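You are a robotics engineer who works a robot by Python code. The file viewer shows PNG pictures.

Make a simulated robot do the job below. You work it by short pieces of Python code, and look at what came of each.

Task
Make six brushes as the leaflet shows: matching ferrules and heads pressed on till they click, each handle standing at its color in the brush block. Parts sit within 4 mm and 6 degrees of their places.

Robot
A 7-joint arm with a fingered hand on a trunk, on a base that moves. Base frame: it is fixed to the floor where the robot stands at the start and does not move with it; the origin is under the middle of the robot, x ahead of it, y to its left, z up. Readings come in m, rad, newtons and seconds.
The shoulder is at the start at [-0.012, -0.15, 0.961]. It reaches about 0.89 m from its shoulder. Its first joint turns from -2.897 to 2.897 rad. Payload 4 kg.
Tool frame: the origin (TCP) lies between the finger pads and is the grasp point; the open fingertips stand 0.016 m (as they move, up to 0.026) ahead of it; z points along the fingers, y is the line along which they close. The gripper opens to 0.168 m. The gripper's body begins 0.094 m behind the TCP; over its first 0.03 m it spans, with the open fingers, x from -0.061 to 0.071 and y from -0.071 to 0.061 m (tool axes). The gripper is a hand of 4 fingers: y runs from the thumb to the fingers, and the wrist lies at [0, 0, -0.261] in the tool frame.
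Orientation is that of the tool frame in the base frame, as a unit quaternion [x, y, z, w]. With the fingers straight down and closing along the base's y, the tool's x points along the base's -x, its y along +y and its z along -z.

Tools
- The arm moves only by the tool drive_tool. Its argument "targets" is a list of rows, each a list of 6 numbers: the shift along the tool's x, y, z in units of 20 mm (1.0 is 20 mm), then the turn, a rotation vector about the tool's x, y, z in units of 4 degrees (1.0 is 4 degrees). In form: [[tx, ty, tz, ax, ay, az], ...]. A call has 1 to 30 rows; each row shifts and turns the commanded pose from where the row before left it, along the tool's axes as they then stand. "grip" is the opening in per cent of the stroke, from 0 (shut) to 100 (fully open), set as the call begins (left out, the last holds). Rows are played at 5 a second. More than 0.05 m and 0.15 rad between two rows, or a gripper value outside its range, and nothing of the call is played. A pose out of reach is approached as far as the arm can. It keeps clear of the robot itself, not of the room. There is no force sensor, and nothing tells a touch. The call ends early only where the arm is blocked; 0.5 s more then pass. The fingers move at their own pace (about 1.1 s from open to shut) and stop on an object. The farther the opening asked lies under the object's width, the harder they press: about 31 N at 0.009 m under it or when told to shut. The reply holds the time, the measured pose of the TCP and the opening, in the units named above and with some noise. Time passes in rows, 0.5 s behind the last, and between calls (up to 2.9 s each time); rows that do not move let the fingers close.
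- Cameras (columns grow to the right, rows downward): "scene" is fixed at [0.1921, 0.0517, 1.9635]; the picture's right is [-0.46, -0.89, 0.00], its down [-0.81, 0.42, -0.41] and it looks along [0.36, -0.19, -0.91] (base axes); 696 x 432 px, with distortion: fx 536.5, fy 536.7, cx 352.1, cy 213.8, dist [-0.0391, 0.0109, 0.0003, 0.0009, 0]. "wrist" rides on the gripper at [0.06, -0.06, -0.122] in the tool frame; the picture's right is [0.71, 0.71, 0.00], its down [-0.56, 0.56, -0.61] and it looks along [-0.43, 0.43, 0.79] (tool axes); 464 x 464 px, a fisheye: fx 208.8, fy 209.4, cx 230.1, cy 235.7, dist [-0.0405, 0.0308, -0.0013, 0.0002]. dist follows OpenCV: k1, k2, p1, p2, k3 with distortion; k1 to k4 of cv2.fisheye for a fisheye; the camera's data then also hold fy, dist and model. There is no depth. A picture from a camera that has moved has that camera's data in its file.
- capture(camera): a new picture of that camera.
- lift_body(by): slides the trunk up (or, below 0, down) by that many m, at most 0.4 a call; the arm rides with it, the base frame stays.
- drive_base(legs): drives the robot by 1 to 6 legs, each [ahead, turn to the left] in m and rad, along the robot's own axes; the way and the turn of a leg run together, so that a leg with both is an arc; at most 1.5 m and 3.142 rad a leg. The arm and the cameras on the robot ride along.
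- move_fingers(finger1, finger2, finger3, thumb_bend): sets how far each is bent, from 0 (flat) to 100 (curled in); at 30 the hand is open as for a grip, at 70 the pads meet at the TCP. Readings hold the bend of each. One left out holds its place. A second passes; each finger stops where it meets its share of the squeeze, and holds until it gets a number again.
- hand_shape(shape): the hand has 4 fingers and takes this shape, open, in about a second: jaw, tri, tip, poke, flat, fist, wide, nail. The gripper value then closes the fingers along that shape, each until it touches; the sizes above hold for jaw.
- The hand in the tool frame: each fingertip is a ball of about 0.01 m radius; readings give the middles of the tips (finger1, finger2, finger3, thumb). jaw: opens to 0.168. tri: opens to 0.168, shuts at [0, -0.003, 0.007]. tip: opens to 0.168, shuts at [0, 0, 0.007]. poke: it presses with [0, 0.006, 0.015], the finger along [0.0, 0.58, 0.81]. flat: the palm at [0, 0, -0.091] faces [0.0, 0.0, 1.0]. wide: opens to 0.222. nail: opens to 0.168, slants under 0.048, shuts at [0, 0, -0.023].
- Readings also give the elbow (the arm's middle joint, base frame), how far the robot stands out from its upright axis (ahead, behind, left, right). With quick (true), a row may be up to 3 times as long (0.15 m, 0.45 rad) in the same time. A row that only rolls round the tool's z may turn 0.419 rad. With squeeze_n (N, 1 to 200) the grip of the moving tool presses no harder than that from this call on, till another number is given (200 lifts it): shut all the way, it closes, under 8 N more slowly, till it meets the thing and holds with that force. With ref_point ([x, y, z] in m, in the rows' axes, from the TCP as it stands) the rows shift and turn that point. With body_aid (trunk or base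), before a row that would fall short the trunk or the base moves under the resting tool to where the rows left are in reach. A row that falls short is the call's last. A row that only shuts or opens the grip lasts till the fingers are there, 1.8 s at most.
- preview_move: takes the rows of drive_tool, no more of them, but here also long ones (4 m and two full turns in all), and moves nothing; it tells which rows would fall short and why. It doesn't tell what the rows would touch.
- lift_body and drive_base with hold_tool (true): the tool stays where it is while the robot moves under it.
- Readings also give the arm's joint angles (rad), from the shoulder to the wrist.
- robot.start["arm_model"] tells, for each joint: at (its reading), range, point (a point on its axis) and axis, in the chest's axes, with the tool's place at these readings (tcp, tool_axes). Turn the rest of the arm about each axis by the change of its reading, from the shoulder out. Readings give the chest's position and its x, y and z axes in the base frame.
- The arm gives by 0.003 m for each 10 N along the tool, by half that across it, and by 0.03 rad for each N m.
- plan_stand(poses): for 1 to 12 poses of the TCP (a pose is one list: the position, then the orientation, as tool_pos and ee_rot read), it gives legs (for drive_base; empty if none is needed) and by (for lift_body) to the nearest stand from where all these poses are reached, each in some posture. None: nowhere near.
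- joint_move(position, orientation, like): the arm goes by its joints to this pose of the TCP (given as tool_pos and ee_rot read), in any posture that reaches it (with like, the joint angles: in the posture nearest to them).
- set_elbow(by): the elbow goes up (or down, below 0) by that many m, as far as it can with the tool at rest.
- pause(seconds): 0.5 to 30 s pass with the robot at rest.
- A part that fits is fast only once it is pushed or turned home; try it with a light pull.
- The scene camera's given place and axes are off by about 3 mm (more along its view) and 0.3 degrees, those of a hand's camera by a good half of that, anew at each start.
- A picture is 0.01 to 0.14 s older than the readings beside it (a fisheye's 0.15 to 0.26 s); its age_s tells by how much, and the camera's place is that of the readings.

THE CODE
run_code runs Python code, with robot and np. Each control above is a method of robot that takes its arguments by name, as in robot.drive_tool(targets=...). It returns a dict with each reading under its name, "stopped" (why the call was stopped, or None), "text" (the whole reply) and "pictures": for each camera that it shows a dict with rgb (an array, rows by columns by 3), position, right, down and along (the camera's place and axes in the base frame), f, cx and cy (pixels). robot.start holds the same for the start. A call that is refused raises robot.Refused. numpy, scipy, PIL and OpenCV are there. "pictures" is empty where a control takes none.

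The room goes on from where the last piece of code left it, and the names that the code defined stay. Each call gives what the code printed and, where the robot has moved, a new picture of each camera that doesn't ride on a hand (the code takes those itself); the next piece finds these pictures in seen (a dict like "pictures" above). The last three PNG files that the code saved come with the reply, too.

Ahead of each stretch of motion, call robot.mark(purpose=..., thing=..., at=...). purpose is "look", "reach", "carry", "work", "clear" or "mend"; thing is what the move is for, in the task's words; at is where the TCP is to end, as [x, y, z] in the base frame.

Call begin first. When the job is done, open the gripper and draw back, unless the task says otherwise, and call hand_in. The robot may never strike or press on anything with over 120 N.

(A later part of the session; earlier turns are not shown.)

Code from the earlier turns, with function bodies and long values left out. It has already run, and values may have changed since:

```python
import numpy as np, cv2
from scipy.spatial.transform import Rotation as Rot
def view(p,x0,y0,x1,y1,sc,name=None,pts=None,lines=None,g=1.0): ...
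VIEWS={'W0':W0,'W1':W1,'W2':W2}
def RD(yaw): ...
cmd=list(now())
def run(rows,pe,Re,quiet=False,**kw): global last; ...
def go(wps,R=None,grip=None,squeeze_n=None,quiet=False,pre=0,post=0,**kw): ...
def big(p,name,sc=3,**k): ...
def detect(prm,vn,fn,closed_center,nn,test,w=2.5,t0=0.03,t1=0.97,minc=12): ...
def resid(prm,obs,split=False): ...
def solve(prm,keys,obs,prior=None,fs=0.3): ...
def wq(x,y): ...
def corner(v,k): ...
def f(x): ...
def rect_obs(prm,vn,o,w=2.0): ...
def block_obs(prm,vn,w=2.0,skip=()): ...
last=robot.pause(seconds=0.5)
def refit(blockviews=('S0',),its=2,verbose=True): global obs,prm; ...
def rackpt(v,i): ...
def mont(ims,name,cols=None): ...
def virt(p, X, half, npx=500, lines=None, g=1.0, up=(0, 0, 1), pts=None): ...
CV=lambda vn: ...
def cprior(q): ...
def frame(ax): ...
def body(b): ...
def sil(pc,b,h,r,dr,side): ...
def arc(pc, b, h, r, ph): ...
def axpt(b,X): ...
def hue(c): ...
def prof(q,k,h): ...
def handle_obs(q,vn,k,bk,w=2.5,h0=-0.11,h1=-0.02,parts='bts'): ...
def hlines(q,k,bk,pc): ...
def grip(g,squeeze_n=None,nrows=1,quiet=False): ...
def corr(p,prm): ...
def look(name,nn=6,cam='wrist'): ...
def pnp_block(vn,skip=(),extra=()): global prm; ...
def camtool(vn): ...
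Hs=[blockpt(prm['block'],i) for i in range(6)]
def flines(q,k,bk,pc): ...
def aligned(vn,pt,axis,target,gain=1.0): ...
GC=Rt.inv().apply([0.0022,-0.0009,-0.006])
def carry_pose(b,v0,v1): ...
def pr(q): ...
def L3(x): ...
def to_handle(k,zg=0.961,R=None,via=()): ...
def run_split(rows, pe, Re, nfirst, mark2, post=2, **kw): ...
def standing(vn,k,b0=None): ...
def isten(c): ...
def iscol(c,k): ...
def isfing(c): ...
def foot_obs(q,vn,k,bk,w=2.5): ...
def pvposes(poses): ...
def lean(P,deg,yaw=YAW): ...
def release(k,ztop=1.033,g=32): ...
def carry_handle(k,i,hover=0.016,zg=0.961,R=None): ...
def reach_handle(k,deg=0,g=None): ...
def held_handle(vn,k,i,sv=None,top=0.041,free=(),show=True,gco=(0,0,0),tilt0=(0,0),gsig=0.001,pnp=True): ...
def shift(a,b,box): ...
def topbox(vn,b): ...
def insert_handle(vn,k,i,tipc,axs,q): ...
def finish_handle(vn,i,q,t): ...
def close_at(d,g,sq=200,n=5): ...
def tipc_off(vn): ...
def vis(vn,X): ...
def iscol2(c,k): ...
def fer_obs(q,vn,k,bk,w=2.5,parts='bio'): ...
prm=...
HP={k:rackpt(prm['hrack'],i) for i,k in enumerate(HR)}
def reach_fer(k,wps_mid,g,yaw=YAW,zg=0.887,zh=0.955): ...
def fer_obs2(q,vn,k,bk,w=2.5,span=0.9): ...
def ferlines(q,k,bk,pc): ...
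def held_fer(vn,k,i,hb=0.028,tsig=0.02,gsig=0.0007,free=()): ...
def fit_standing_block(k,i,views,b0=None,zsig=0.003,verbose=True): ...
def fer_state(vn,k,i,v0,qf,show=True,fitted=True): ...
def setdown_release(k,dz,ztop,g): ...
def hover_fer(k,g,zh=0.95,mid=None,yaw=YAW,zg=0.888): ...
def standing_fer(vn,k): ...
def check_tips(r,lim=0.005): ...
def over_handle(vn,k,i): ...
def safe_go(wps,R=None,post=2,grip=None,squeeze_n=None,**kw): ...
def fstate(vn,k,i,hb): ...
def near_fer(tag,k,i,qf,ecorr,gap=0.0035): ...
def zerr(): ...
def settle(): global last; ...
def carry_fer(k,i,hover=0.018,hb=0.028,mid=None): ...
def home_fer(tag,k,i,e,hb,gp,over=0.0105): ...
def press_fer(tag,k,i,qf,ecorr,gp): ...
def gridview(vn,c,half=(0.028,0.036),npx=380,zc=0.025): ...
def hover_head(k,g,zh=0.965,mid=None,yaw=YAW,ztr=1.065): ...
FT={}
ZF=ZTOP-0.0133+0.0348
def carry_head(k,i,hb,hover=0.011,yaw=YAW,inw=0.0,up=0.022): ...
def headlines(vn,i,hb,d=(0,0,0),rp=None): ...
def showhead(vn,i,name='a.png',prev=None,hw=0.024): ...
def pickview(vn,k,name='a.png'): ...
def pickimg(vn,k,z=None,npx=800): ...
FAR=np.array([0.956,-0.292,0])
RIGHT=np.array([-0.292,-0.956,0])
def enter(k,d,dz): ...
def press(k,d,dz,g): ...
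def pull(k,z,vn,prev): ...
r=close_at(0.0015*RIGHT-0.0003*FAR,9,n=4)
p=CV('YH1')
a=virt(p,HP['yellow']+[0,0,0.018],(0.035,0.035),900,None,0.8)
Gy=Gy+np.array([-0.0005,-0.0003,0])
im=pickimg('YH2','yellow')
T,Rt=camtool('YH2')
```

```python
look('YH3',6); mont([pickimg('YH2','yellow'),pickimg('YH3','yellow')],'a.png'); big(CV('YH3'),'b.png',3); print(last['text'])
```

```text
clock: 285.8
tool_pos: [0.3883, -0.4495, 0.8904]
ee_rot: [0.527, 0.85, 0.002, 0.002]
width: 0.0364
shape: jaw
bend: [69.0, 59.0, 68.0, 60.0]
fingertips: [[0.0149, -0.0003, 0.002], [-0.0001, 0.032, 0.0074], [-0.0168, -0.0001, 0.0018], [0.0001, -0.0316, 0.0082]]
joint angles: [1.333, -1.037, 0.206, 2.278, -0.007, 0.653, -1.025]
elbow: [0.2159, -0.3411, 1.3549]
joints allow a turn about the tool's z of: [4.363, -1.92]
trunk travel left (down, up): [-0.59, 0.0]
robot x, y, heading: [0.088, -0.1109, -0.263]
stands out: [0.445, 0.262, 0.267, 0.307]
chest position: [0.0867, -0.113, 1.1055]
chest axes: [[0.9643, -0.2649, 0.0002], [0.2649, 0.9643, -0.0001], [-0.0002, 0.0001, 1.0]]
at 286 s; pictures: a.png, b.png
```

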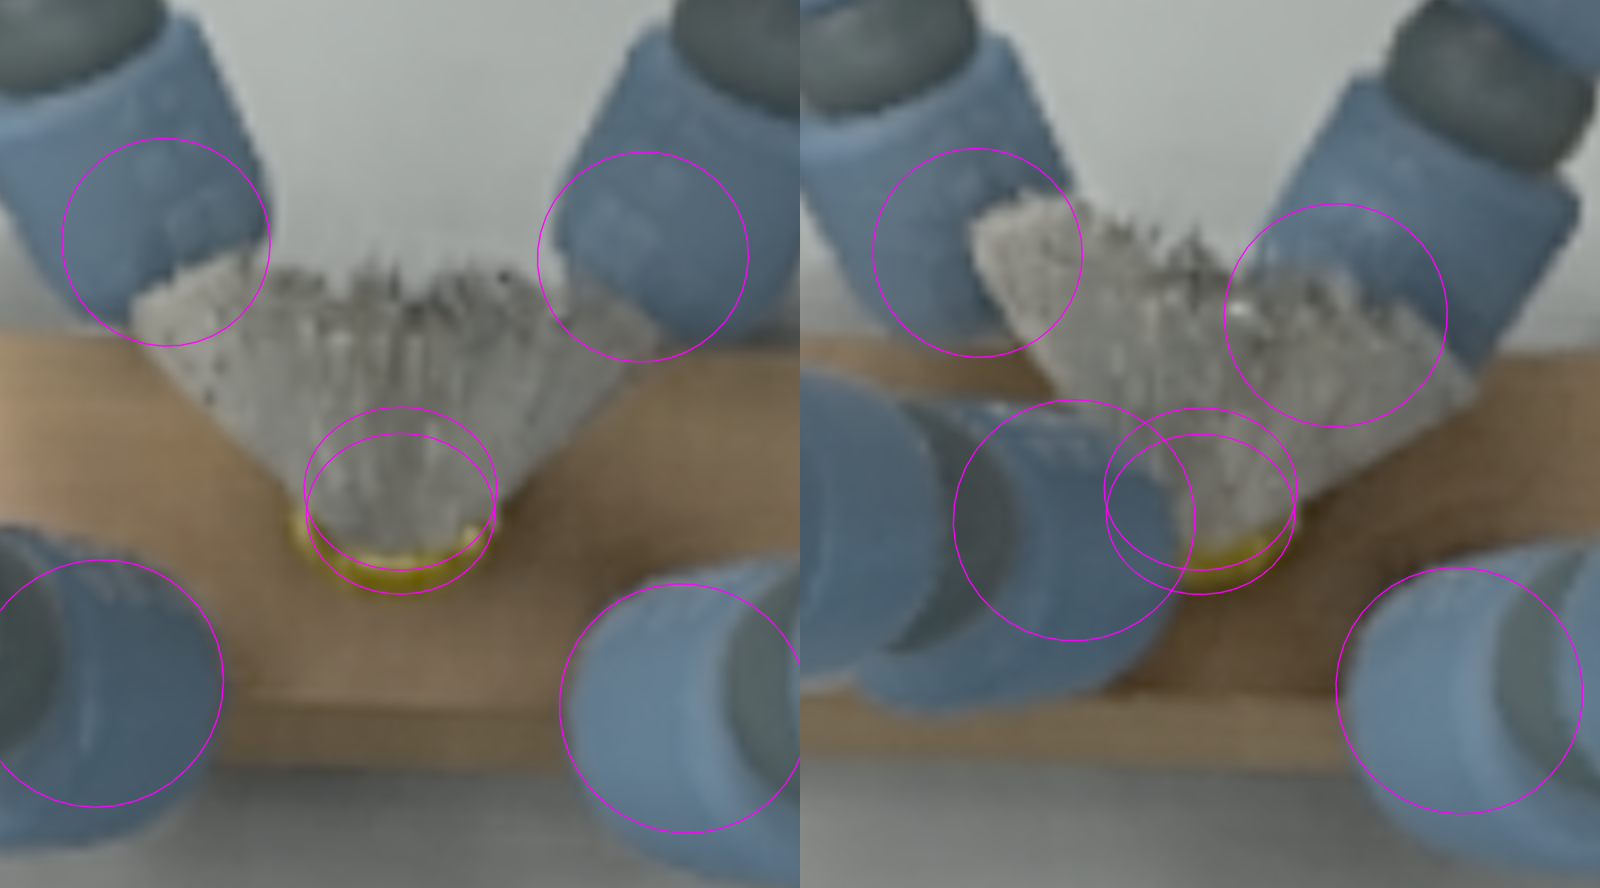

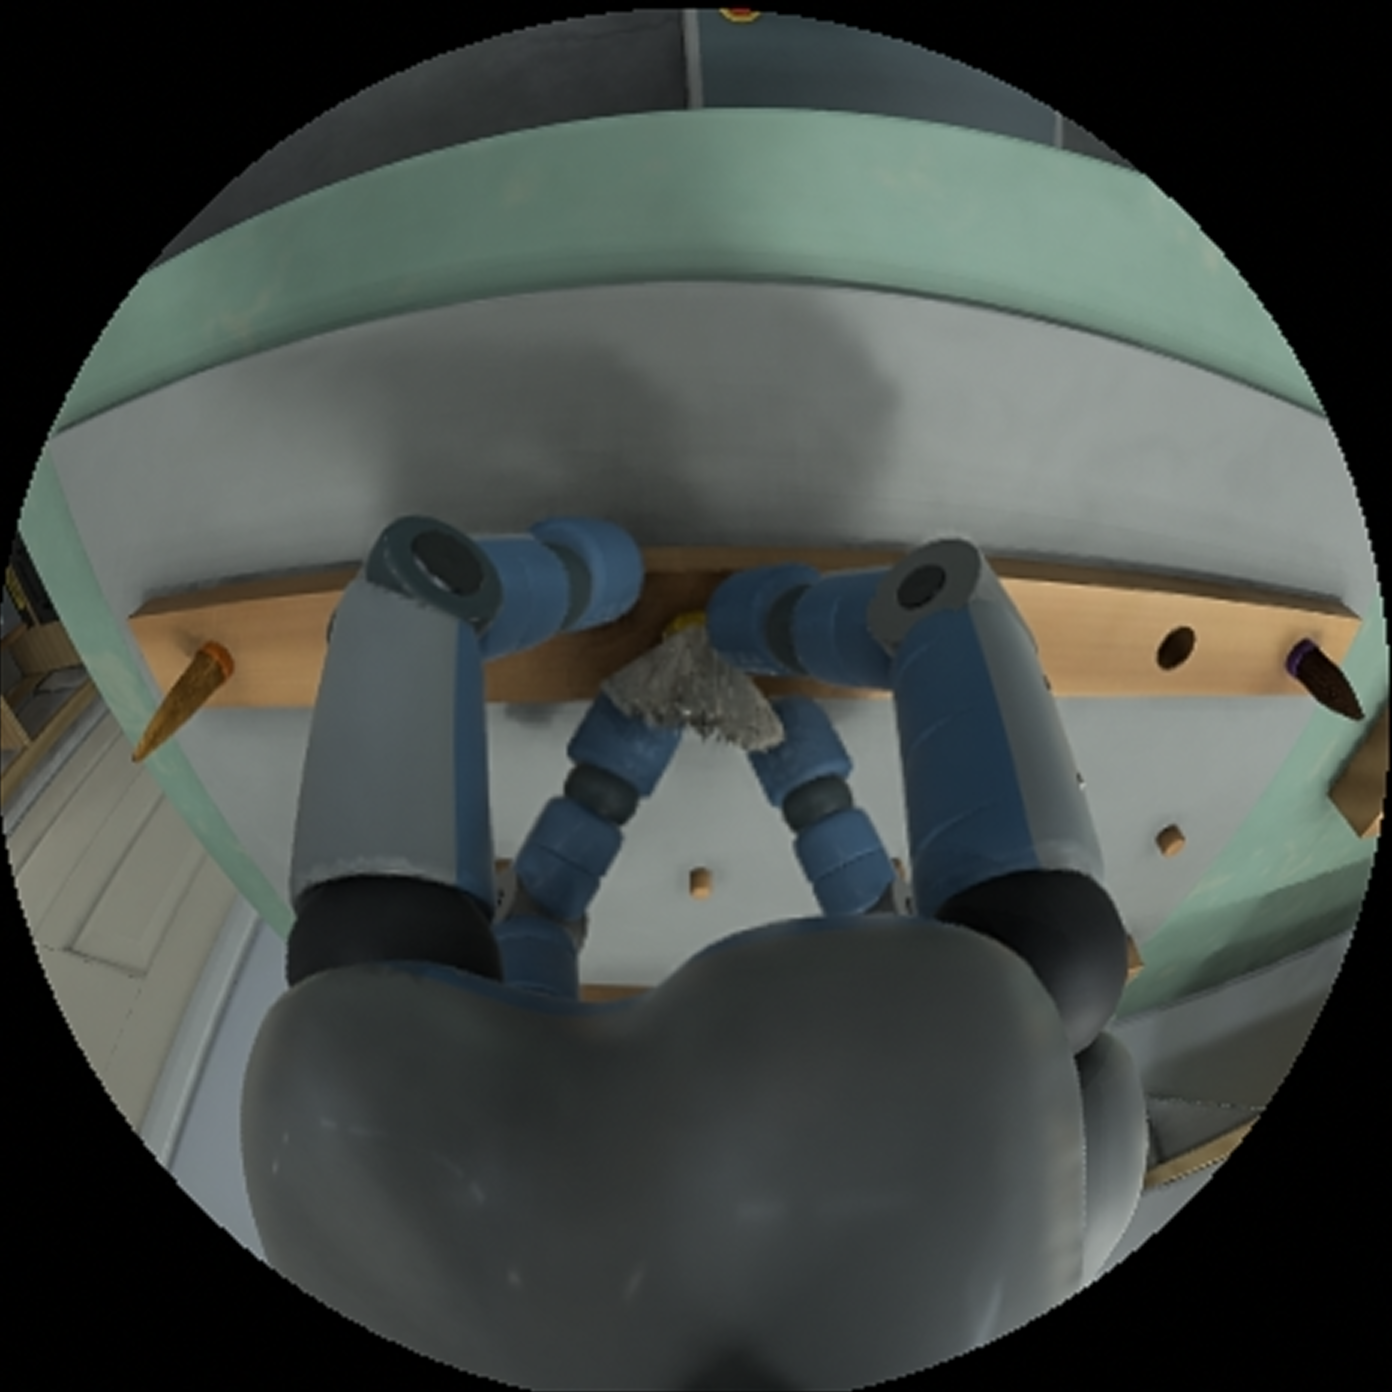

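```python
def virt_ray(p,X,half,npx,uvs,up=(0,0,1)):
    C=p['position']; d=np.array(X)-C; D=np.linalg.norm(d); d=d/D; rt=np.cross(d,up); rt/=np.linalg.norm(rt); dn=np.cross(d,rt)
    hx,hy=half; sc=npx/(2*hx); ny=int(2*hy*sc); u=np.array(uvs,float)
    P=np.array(X)+np.outer((u[:,0]-npx/2)/sc,rt)+np.outer((u[:,1]-ny/2)/sc,dn)
    return C,P-C
def virt_onz(p,X,half,npx,uvs,z):
    C,D=virt_ray(p,X,half,npx,uvs); return C+D*((z-C[2])/D[:,2])[:,None]
def pickX(vn):
    T,Rt=camtool(vn); g=T+Rt.apply(GC+np.array([0.0005,0.0003,0])); z=VIEWS[vn]['cmd'][0][2]
    return np.r_[g[:2],T[2]-(z-0.8712)+0.012]
for vn,pts in [('YH2',[(128,308),(664,332)]),('YH3',[(172,235),(682,392)])]:
    for h in (0.025,0.029):
        P=virt_onz(CV(vn),pickX(vn),(0.036,0.04),800,pts,pickX(vn)[2]-0.012+h); d=P[0]-P[1]
        print(vn,h,'angle',np.degrees(np.arctan2(d[1],d[0]))-90,'len',np.linalg.norm(d),'mid-GC',(P.mean(0)-pickX(vn))[:2]@np.c_[FAR[:2],RIGHT[:2]])
print(prm['hrack'],prm['srack'])
```

```text
YH2 0.025 angle -19.052469524441193 len 0.04563465302167418 mid-GC [ 0.004  -0.0005]
YH2 0.029 angle -19.052469524441236 len 0.04405629594301857 mid-GC [ 0.0009 -0.0005]
YH3 0.025 angle -38.02588991135566 len 0.046594828836390594 mid-GC [0.0049 0.0016]
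YH3 0.029 angle -38.02588991135569 len 0.044976579348553515 mid-GC [0.0018 0.0015]
[ 0.4019 -0.4091 -0.3104  0.4823  0.0401  0.8712] [ 0.6399 -0.4854 -0.3108  0.482   0.0501  0.8825]
at 286 s; pictures: none, as the robot has not moved
```

```python
gc=GC+np.array([0.0005,0.0003,0]); Rn=RD(-82)
G=cmd[0]+cmd[1].apply(gc)-Rn.apply(gc)+[0,0,0.0045]
robot.mark(purpose='mend',thing='yellow head',at=L3(G))
def rows_to(poses):
    p,R=cmd[0],cmd[1]; rows=[]
    for pn,Rn_ in poses:
        rows.append([float(x) for x in np.r_[R.inv().apply(pn-p)/0.02,np.degrees((R.inv()*Rn_).as_rotvec())/4]]); p,R=pn,Rn_
    return rows,p,R
p0=cmd[0].copy()
rows,pe,Re=rows_to([(p0+[0,0,0.0015],RD(-62.8)),(p0+(G-p0)*[.3,.3,.8],RD(-67.5)),(p0+(G-p0)*[.7,.7,1],RD(-75.5)),(G,Rn)])
t=robot.preview_move(targets=rows)['text']; assert t.startswith('every row'),t
run(rows,pe,Re,grip=28); settle()
look('YH4',8); mont([pickimg('YH2','yellow'),pickimg('YH4','yellow')],'a.png'); print(camtool('YH4')[0],cmd[0])
```

```text
n 4 t 287.1 stop None pos [ 0.3887 -0.447   0.894 ] err mm [ 1.  -0.5  0.3] rot err [0.18 0.22 0.1 ] read-cam [1.5 0.3 0.4] w 0.0469
   q [1.288, -0.99, 0.18, 2.297, -0.002, 0.668, -0.703] chest z 1.1054 tips [[32.0, 0.3, 7.3], [0.2, 33.6, 5.6], [-31.6, 0.0, 7.9], [-0.4, -33.2, 6.0]]
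[ 0.3885 -0.4471  0.894 ] [ 0.3877 -0.4465  0.8937]
at 288 s; pictures: scene, a.png
```

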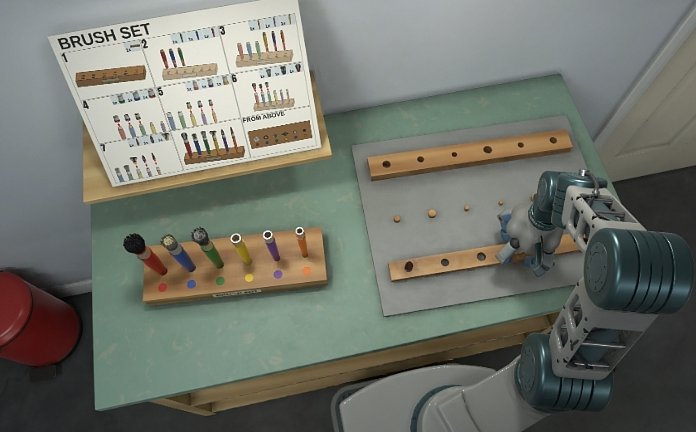

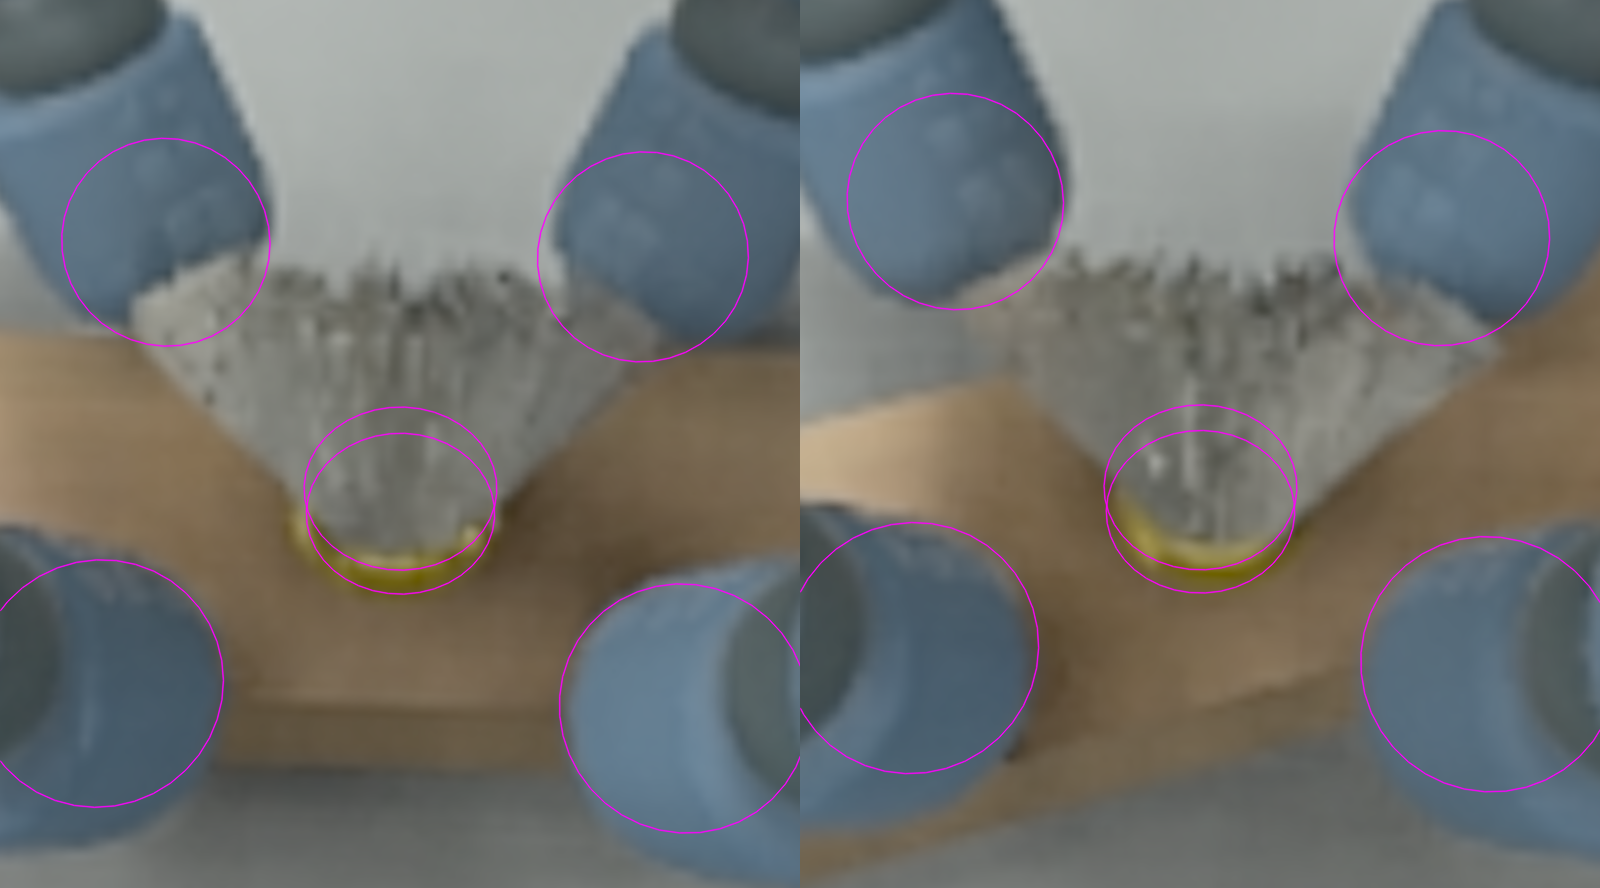

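```python
R2=Rot.from_euler('z',-20,degrees=True)
r=close_at(0.0008*R2.apply(RIGHT),6,n=4)
look('YH5',6); mont([pickimg('YH4','yellow'),pickimg('YH5','yellow')],'a.png')
```

```text
n 4 t 289.1 stop None pos [ 0.3883 -0.4474  0.8938] err mm [ 1.1 -0.2  0.1] rot err [0.14 0.22 0.25] read-cam [1.5 0.3 0.5] w 0.0161
   q [1.288, -0.99, 0.18, 2.297, -0.002, 0.668, -0.707] chest z 1.1054 tips [[16.0, 0.0, 6.0], [-0.2, 18.1, 6.1], [-17.0, 0.2, 6.5], [0.4, -17.1, 7.2]]
bend [67.0, 66.0, 66.0, 66.0]
at 289 s; pictures: scene, a.png
```

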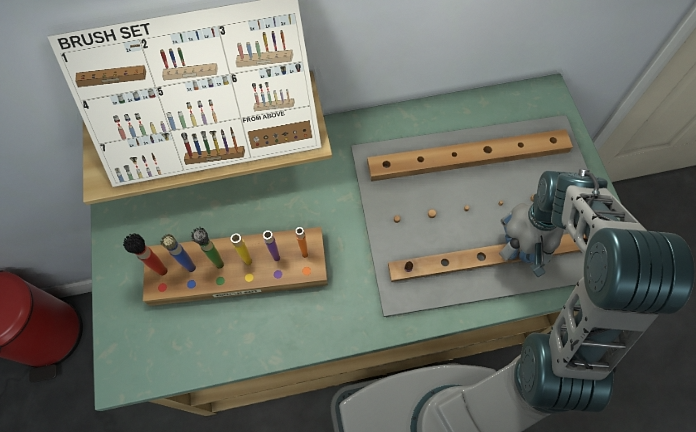

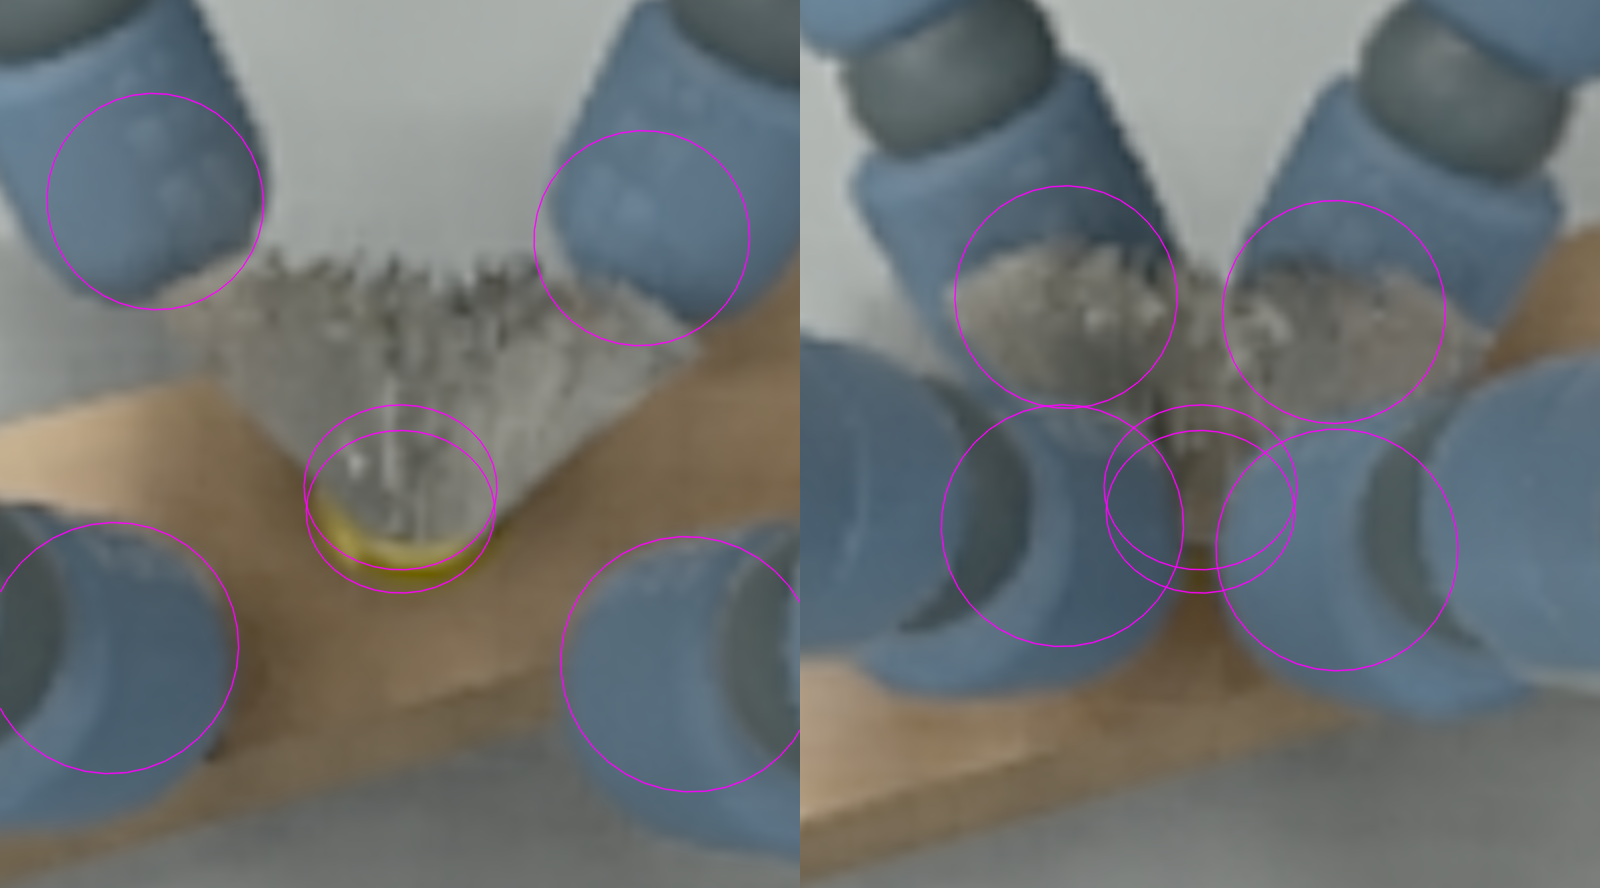

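```python
vn='YH5'; p=CV(vn); X=pickX(vn)+[0,0,0.014]
a=virt(p,X,(0.03,0.016),1500,None,0.6); b=virt(CV('YH2'),pickX('YH2')+[0,0,0.014],(0.03,0.016),1500,None,0.6)
mont([a,b],'a.png',1); print(prm['block'],np.degrees(prm['block'][2]))
```

```text
[ 0.6349  0.1059 -0.3526  0.3803  0.1195  0.8926] -20.203206898202666
at 289 s; pictures: a.png
```

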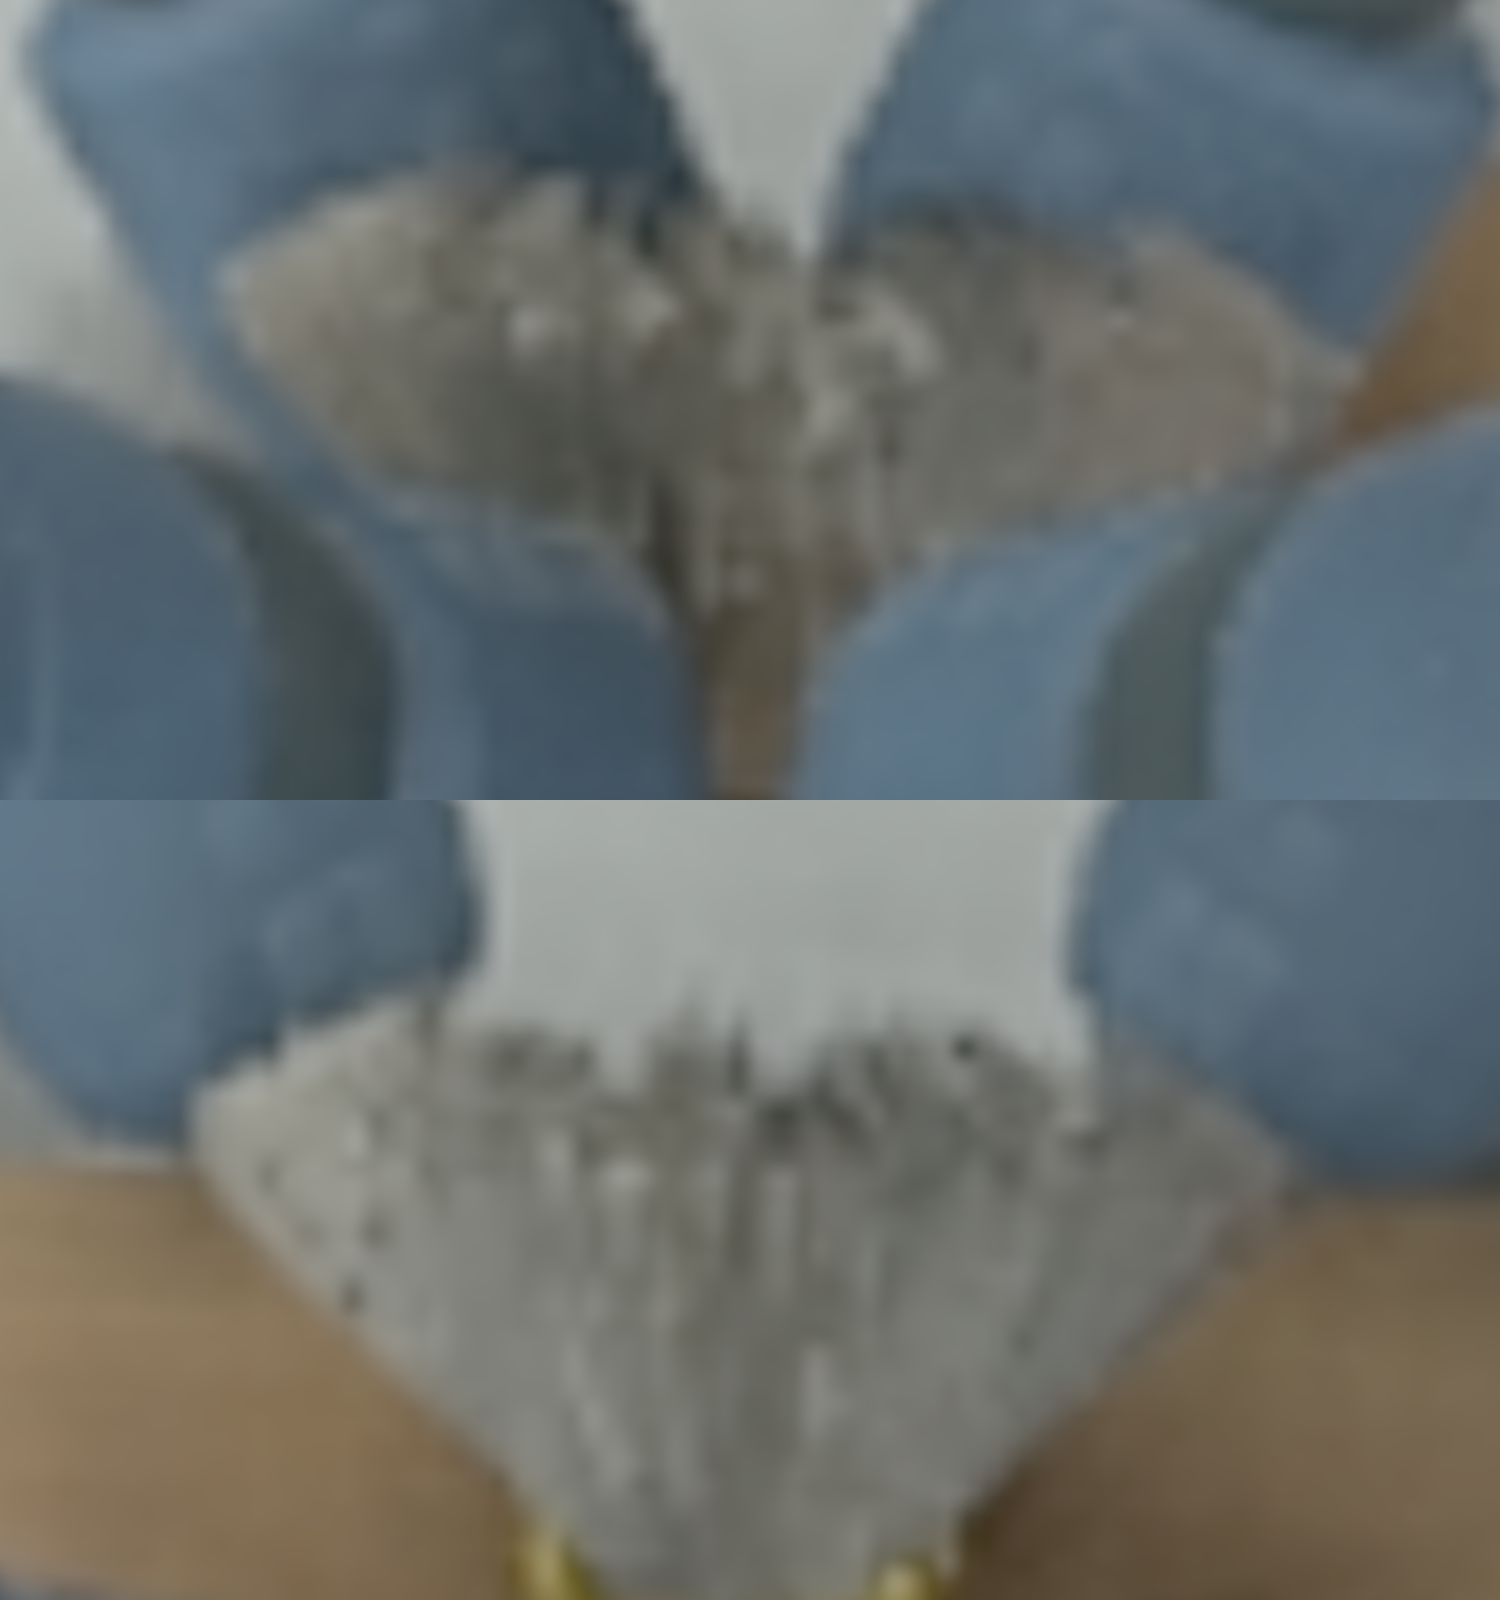

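```python
carry_head('yellow',3,0.031,hover=0.008,yaw=-64.6)
look('YH6',8); pnp_block('YH6',skip=tuple(range(6))); showhead('YH6',3,prev=None,hw=0.03)
d=headlines('YH6',3,0.031)[0]-FT['yellow'][:3]; print(d,'right',d@RIGHT,'far',d@FAR)
mont([view(VIEWS[v],192,165,278,265,8,g=0.6) for v in ['YH5','YH6']],'b.png')
```

```text
n 20 t 293.6 stop None pos [0.6236 0.077  1.0624] err mm [ 1.6  0.2 -0.8] rot err [ 0.19 -0.09 -0.19] read-cam [ 0.6 -1.3  1.6] w 0.0159
   q [0.138, -1.096, 0.394, 1.335, 0.003, 1.408, 0.248] chest z 1.105 tips [[16.0, 0.0, 6.0], [0.2, 17.1, 6.3], [-17.0, 0.2, 6.5], [-0.3, -15.7, 6.5]]
pnp YH6 dt mm [-1.22  1.66 -0.34] dr deg [-0.27 -0.09 -0.02] n 8 mad 0.133
true tcp [0.6226 0.078  1.0624] cmd [0.622  0.0768 1.0632]
[ 0.0005 -0.0008  0.0411] right 0.0006478962263191586 far 0.0007579304201704264
at 294 s; pictures: scene, a.png, b.png
```

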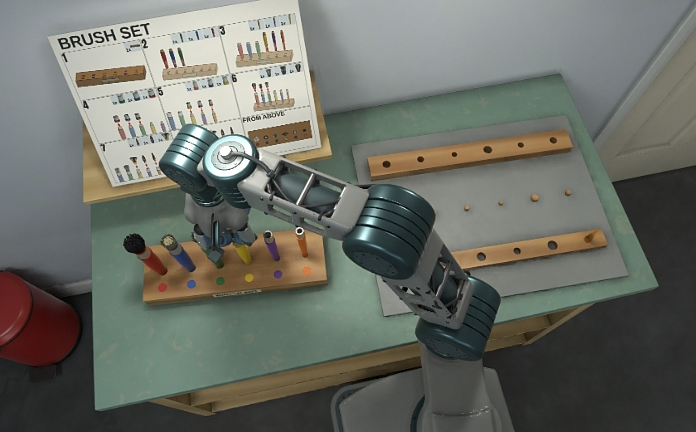

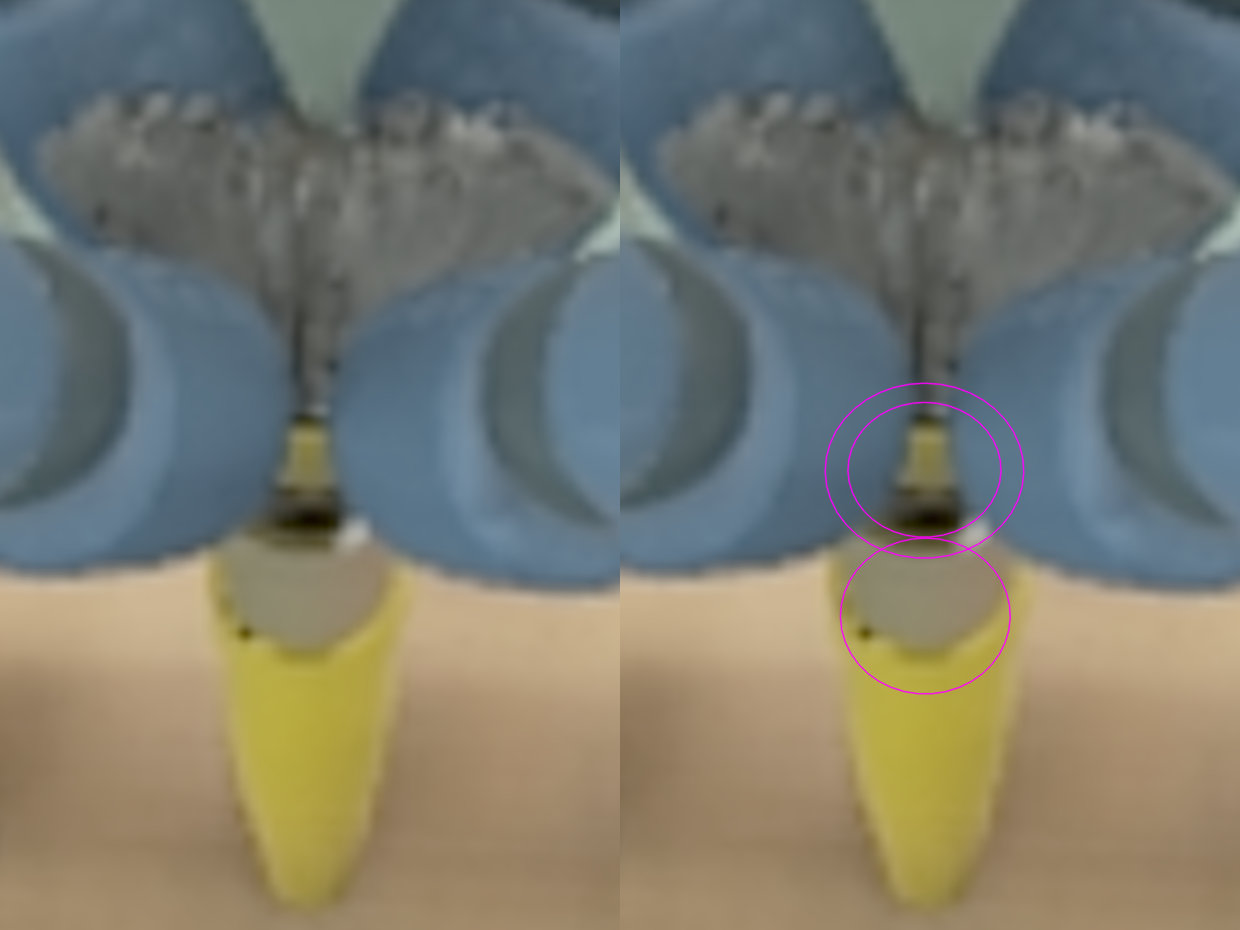

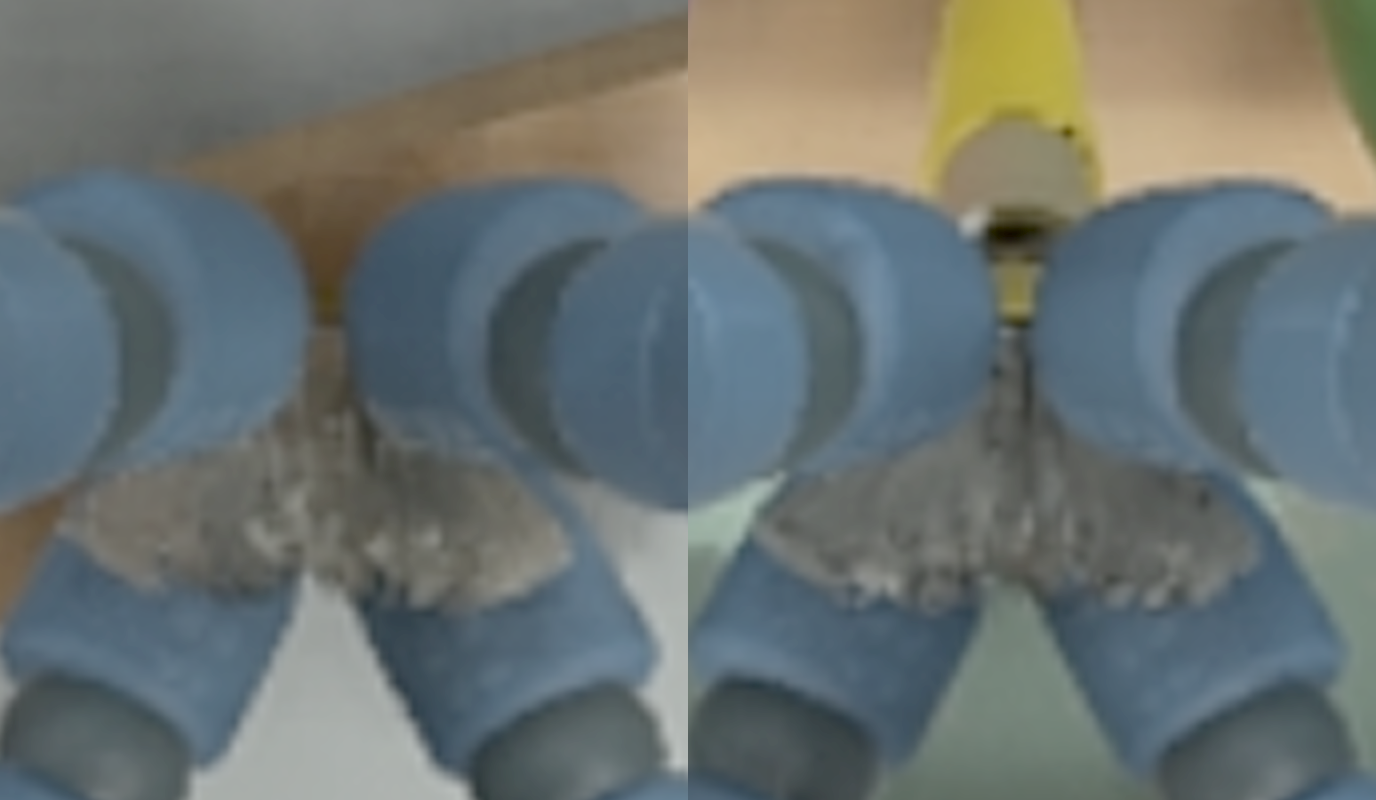

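```python
p=CV('YH6'); X=np.r_[Hs[3][:2],ZF]; T,Rt=camtool('YH6')
zt=T[2]-0.0225+0.029
Xv=np.r_[Hs[3][:2],zt]
a=virt(p,Xv,(0.03,0.016),1500,[np.array([Xv+0.024*Rot.from_euler('z',-20.2,degrees=True).apply([0,s,0]) for s in (-1,1)])],0.6)
p2=CV('YH2'); X2=pickX('YH2')+[0,0,0.017]
b=virt(p2,X2,(0.03,0.016),1500,[np.array([X2+0.024*Rot.from_euler('z',-17.8,degrees=True).apply([0,s,0]) for s in (-1,1)])],0.6)
mont([a,b],'a.png',1)
P=virt_onz(p,X,(0.03,0.045),620,[(42,158),(612,193)],zt); d=P[0]-P[1]; print(np.degrees(np.arctan2(d[1],d[0]))-90,np.linalg.norm(d))
```

```text
-22.585027622005498 0.043785693566835975
at 294 s; pictures: a.png
```

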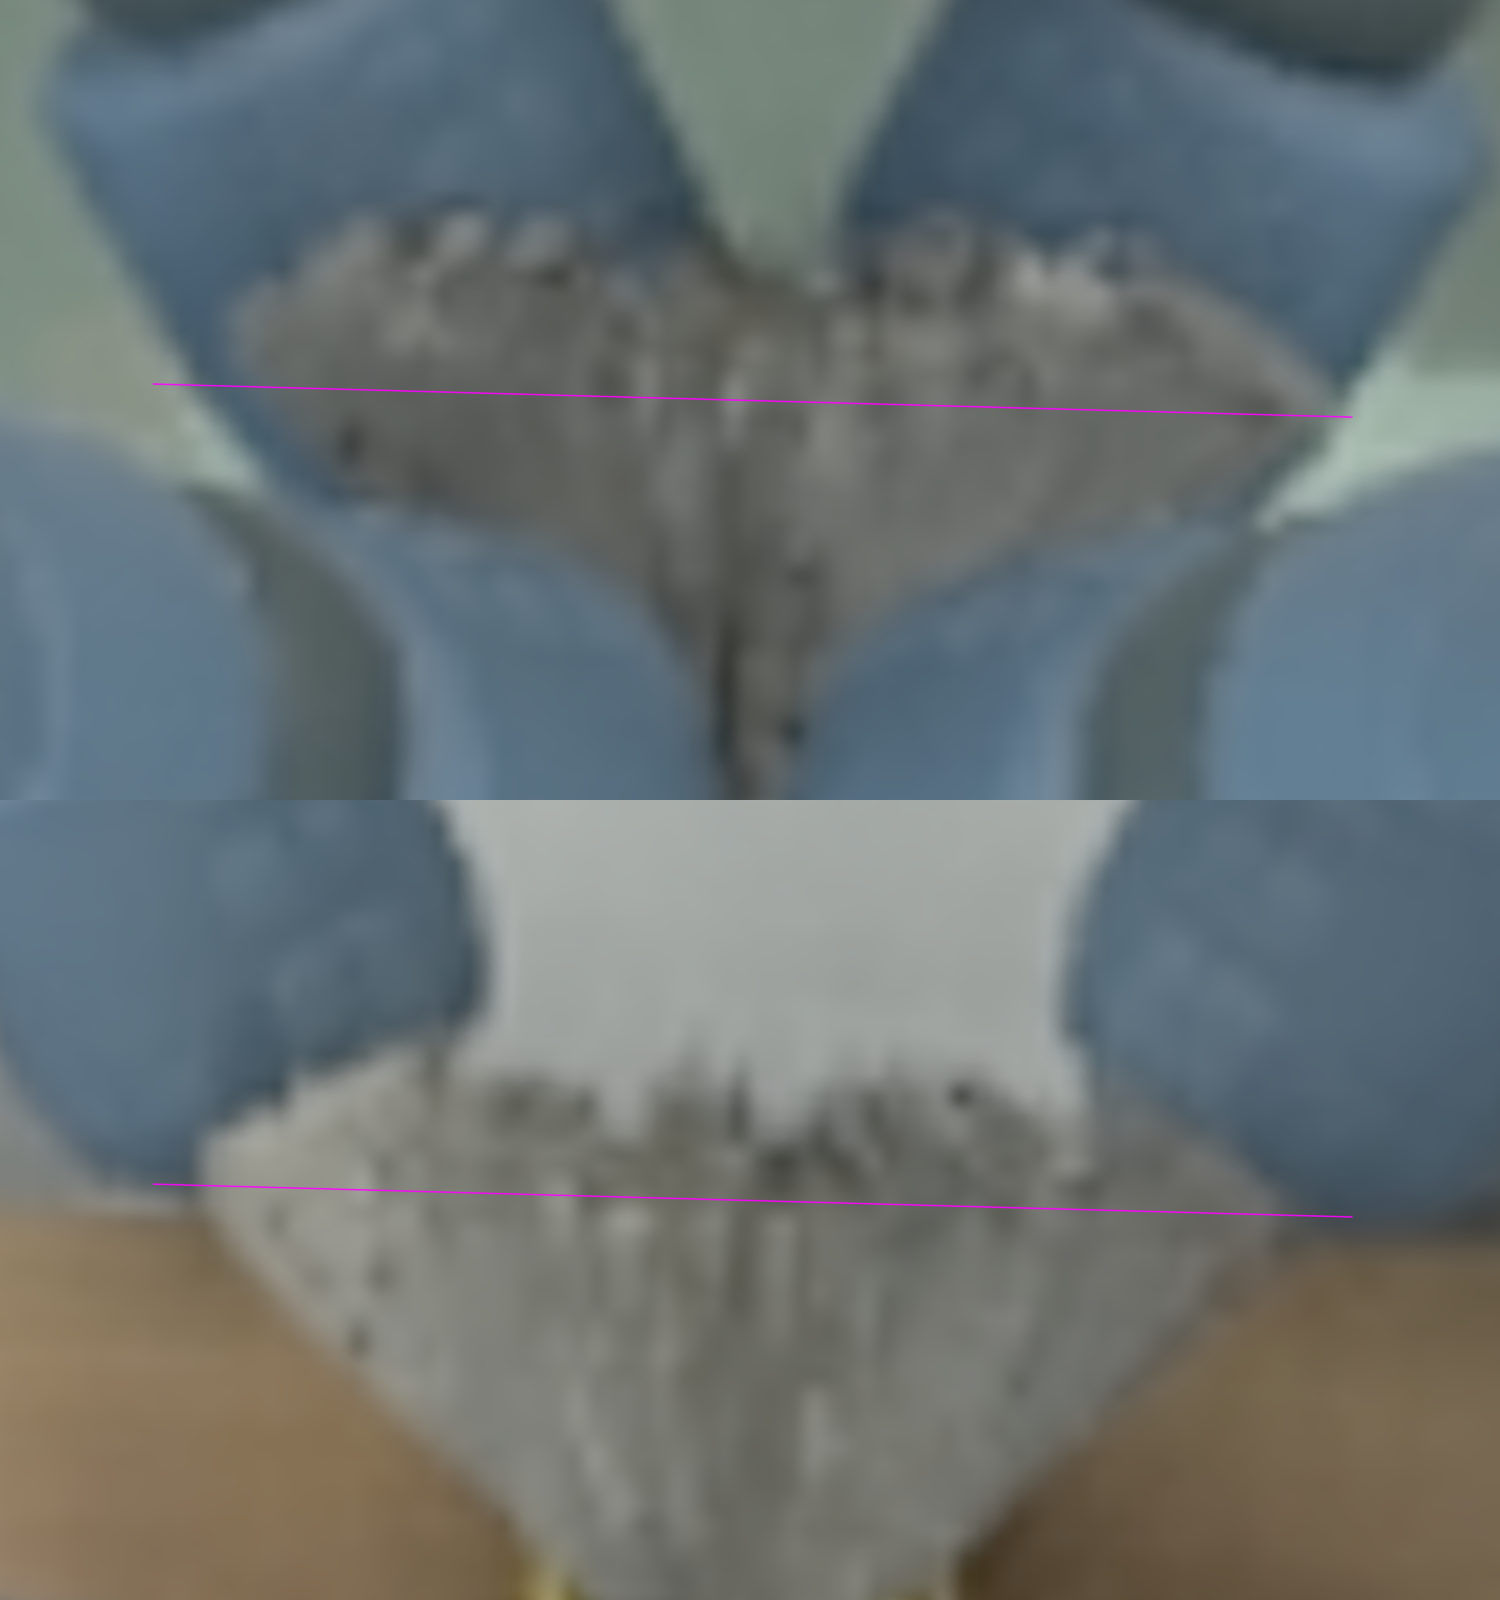

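```python
G=cmd[0]-0.0003*RIGHT-[0,0,0.0105]
robot.mark(purpose='carry',thing='yellow head',at=L3(G))
go([G],RD(-63.4),v=0.025,v0=0.015,v1=0.01,acc=0.2); settle(); print('zerr',zerr())
look('YH7',8); pnp_block('YH7',skip=tuple(range(6))); showhead('YH7',3,prev='YH6',hw=0.03)
```

```text
n 3 t 295.3 stop None pos [0.6236 0.0769 1.0535] err mm [ 1.5 -0.1  0.8] rot err [ 0.09 -0.09 -0.2 ] read-cam [ 0.2 -1.6  1.5] w 0.0162
   q [0.147, -1.107, 0.403, 1.354, 0.003, 1.381, 0.229] chest z 1.1051 tips [[16.0, 0.0, 6.0], [-0.8, 16.8, 5.1], [-17.0, 0.2, 6.5], [-0.3, -15.7, 6.5]]
zerr 0.0015396495383237507
pnp YH7 dt mm [-1.25  2.37 -0.29] dr deg [-0.21 -0.12 -0.01] n 8 mad 0.118
true tcp [0.6226 0.0787 1.0532] cmd [0.6221 0.0771 1.0527]
at 296 s; pictures: scene, a.png
```

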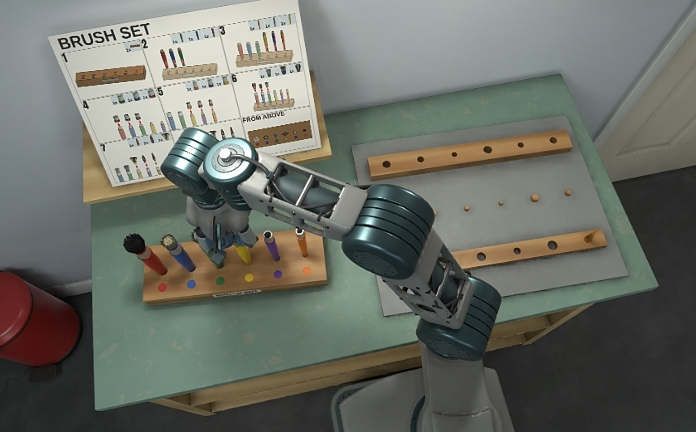

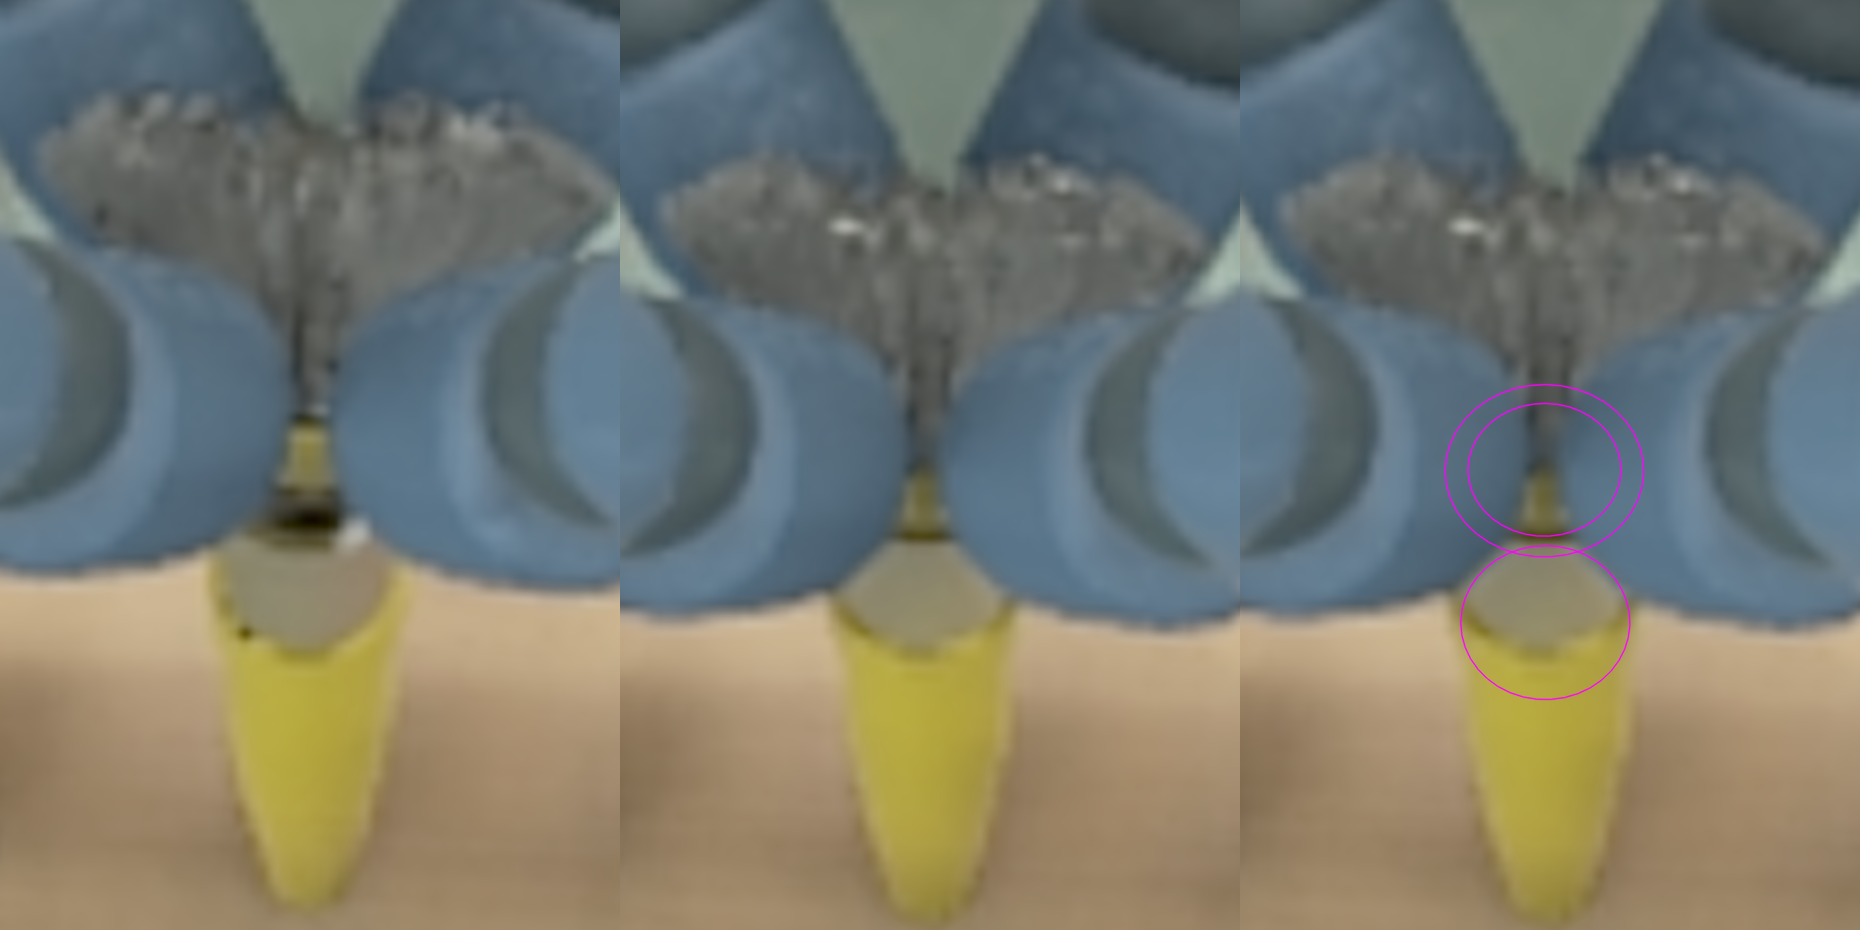

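```python
press('yellow',np.zeros(3),0.0175,3)
look('YH8',8); pnp_block('YH8',skip=tuple(range(6))); showhead('YH8',3,prev='YH7',hw=0.03)
```

```text
n 5 t 297.1 stop None pos [0.6222 0.0761 1.0455] err mm [ 0.  -1.  10.3] rot err [ 0.34 -0.36 -0.25] read-cam [ 0.4 -1.3 -0.7] w 0.0171
   q [0.155, -1.117, 0.41, 1.381, 0.005, 1.344, 0.229] chest z 1.1047 tips [[14.7, -0.5, 5.6], [-0.1, 16.3, 5.0], [-15.8, 0.3, 6.4], [0.6, -15.6, 5.5]]
zerr 0.009929612326057713
pnp YH8 dt mm [-0.92  2.47 -2.11] dr deg [-0.33 -0.27  0.04] n 8 mad 0.129
true tcp [0.6219 0.0779 1.0439] cmd [0.6221 0.0771 1.0352]
at 297 s; pictures: scene, a.png
```

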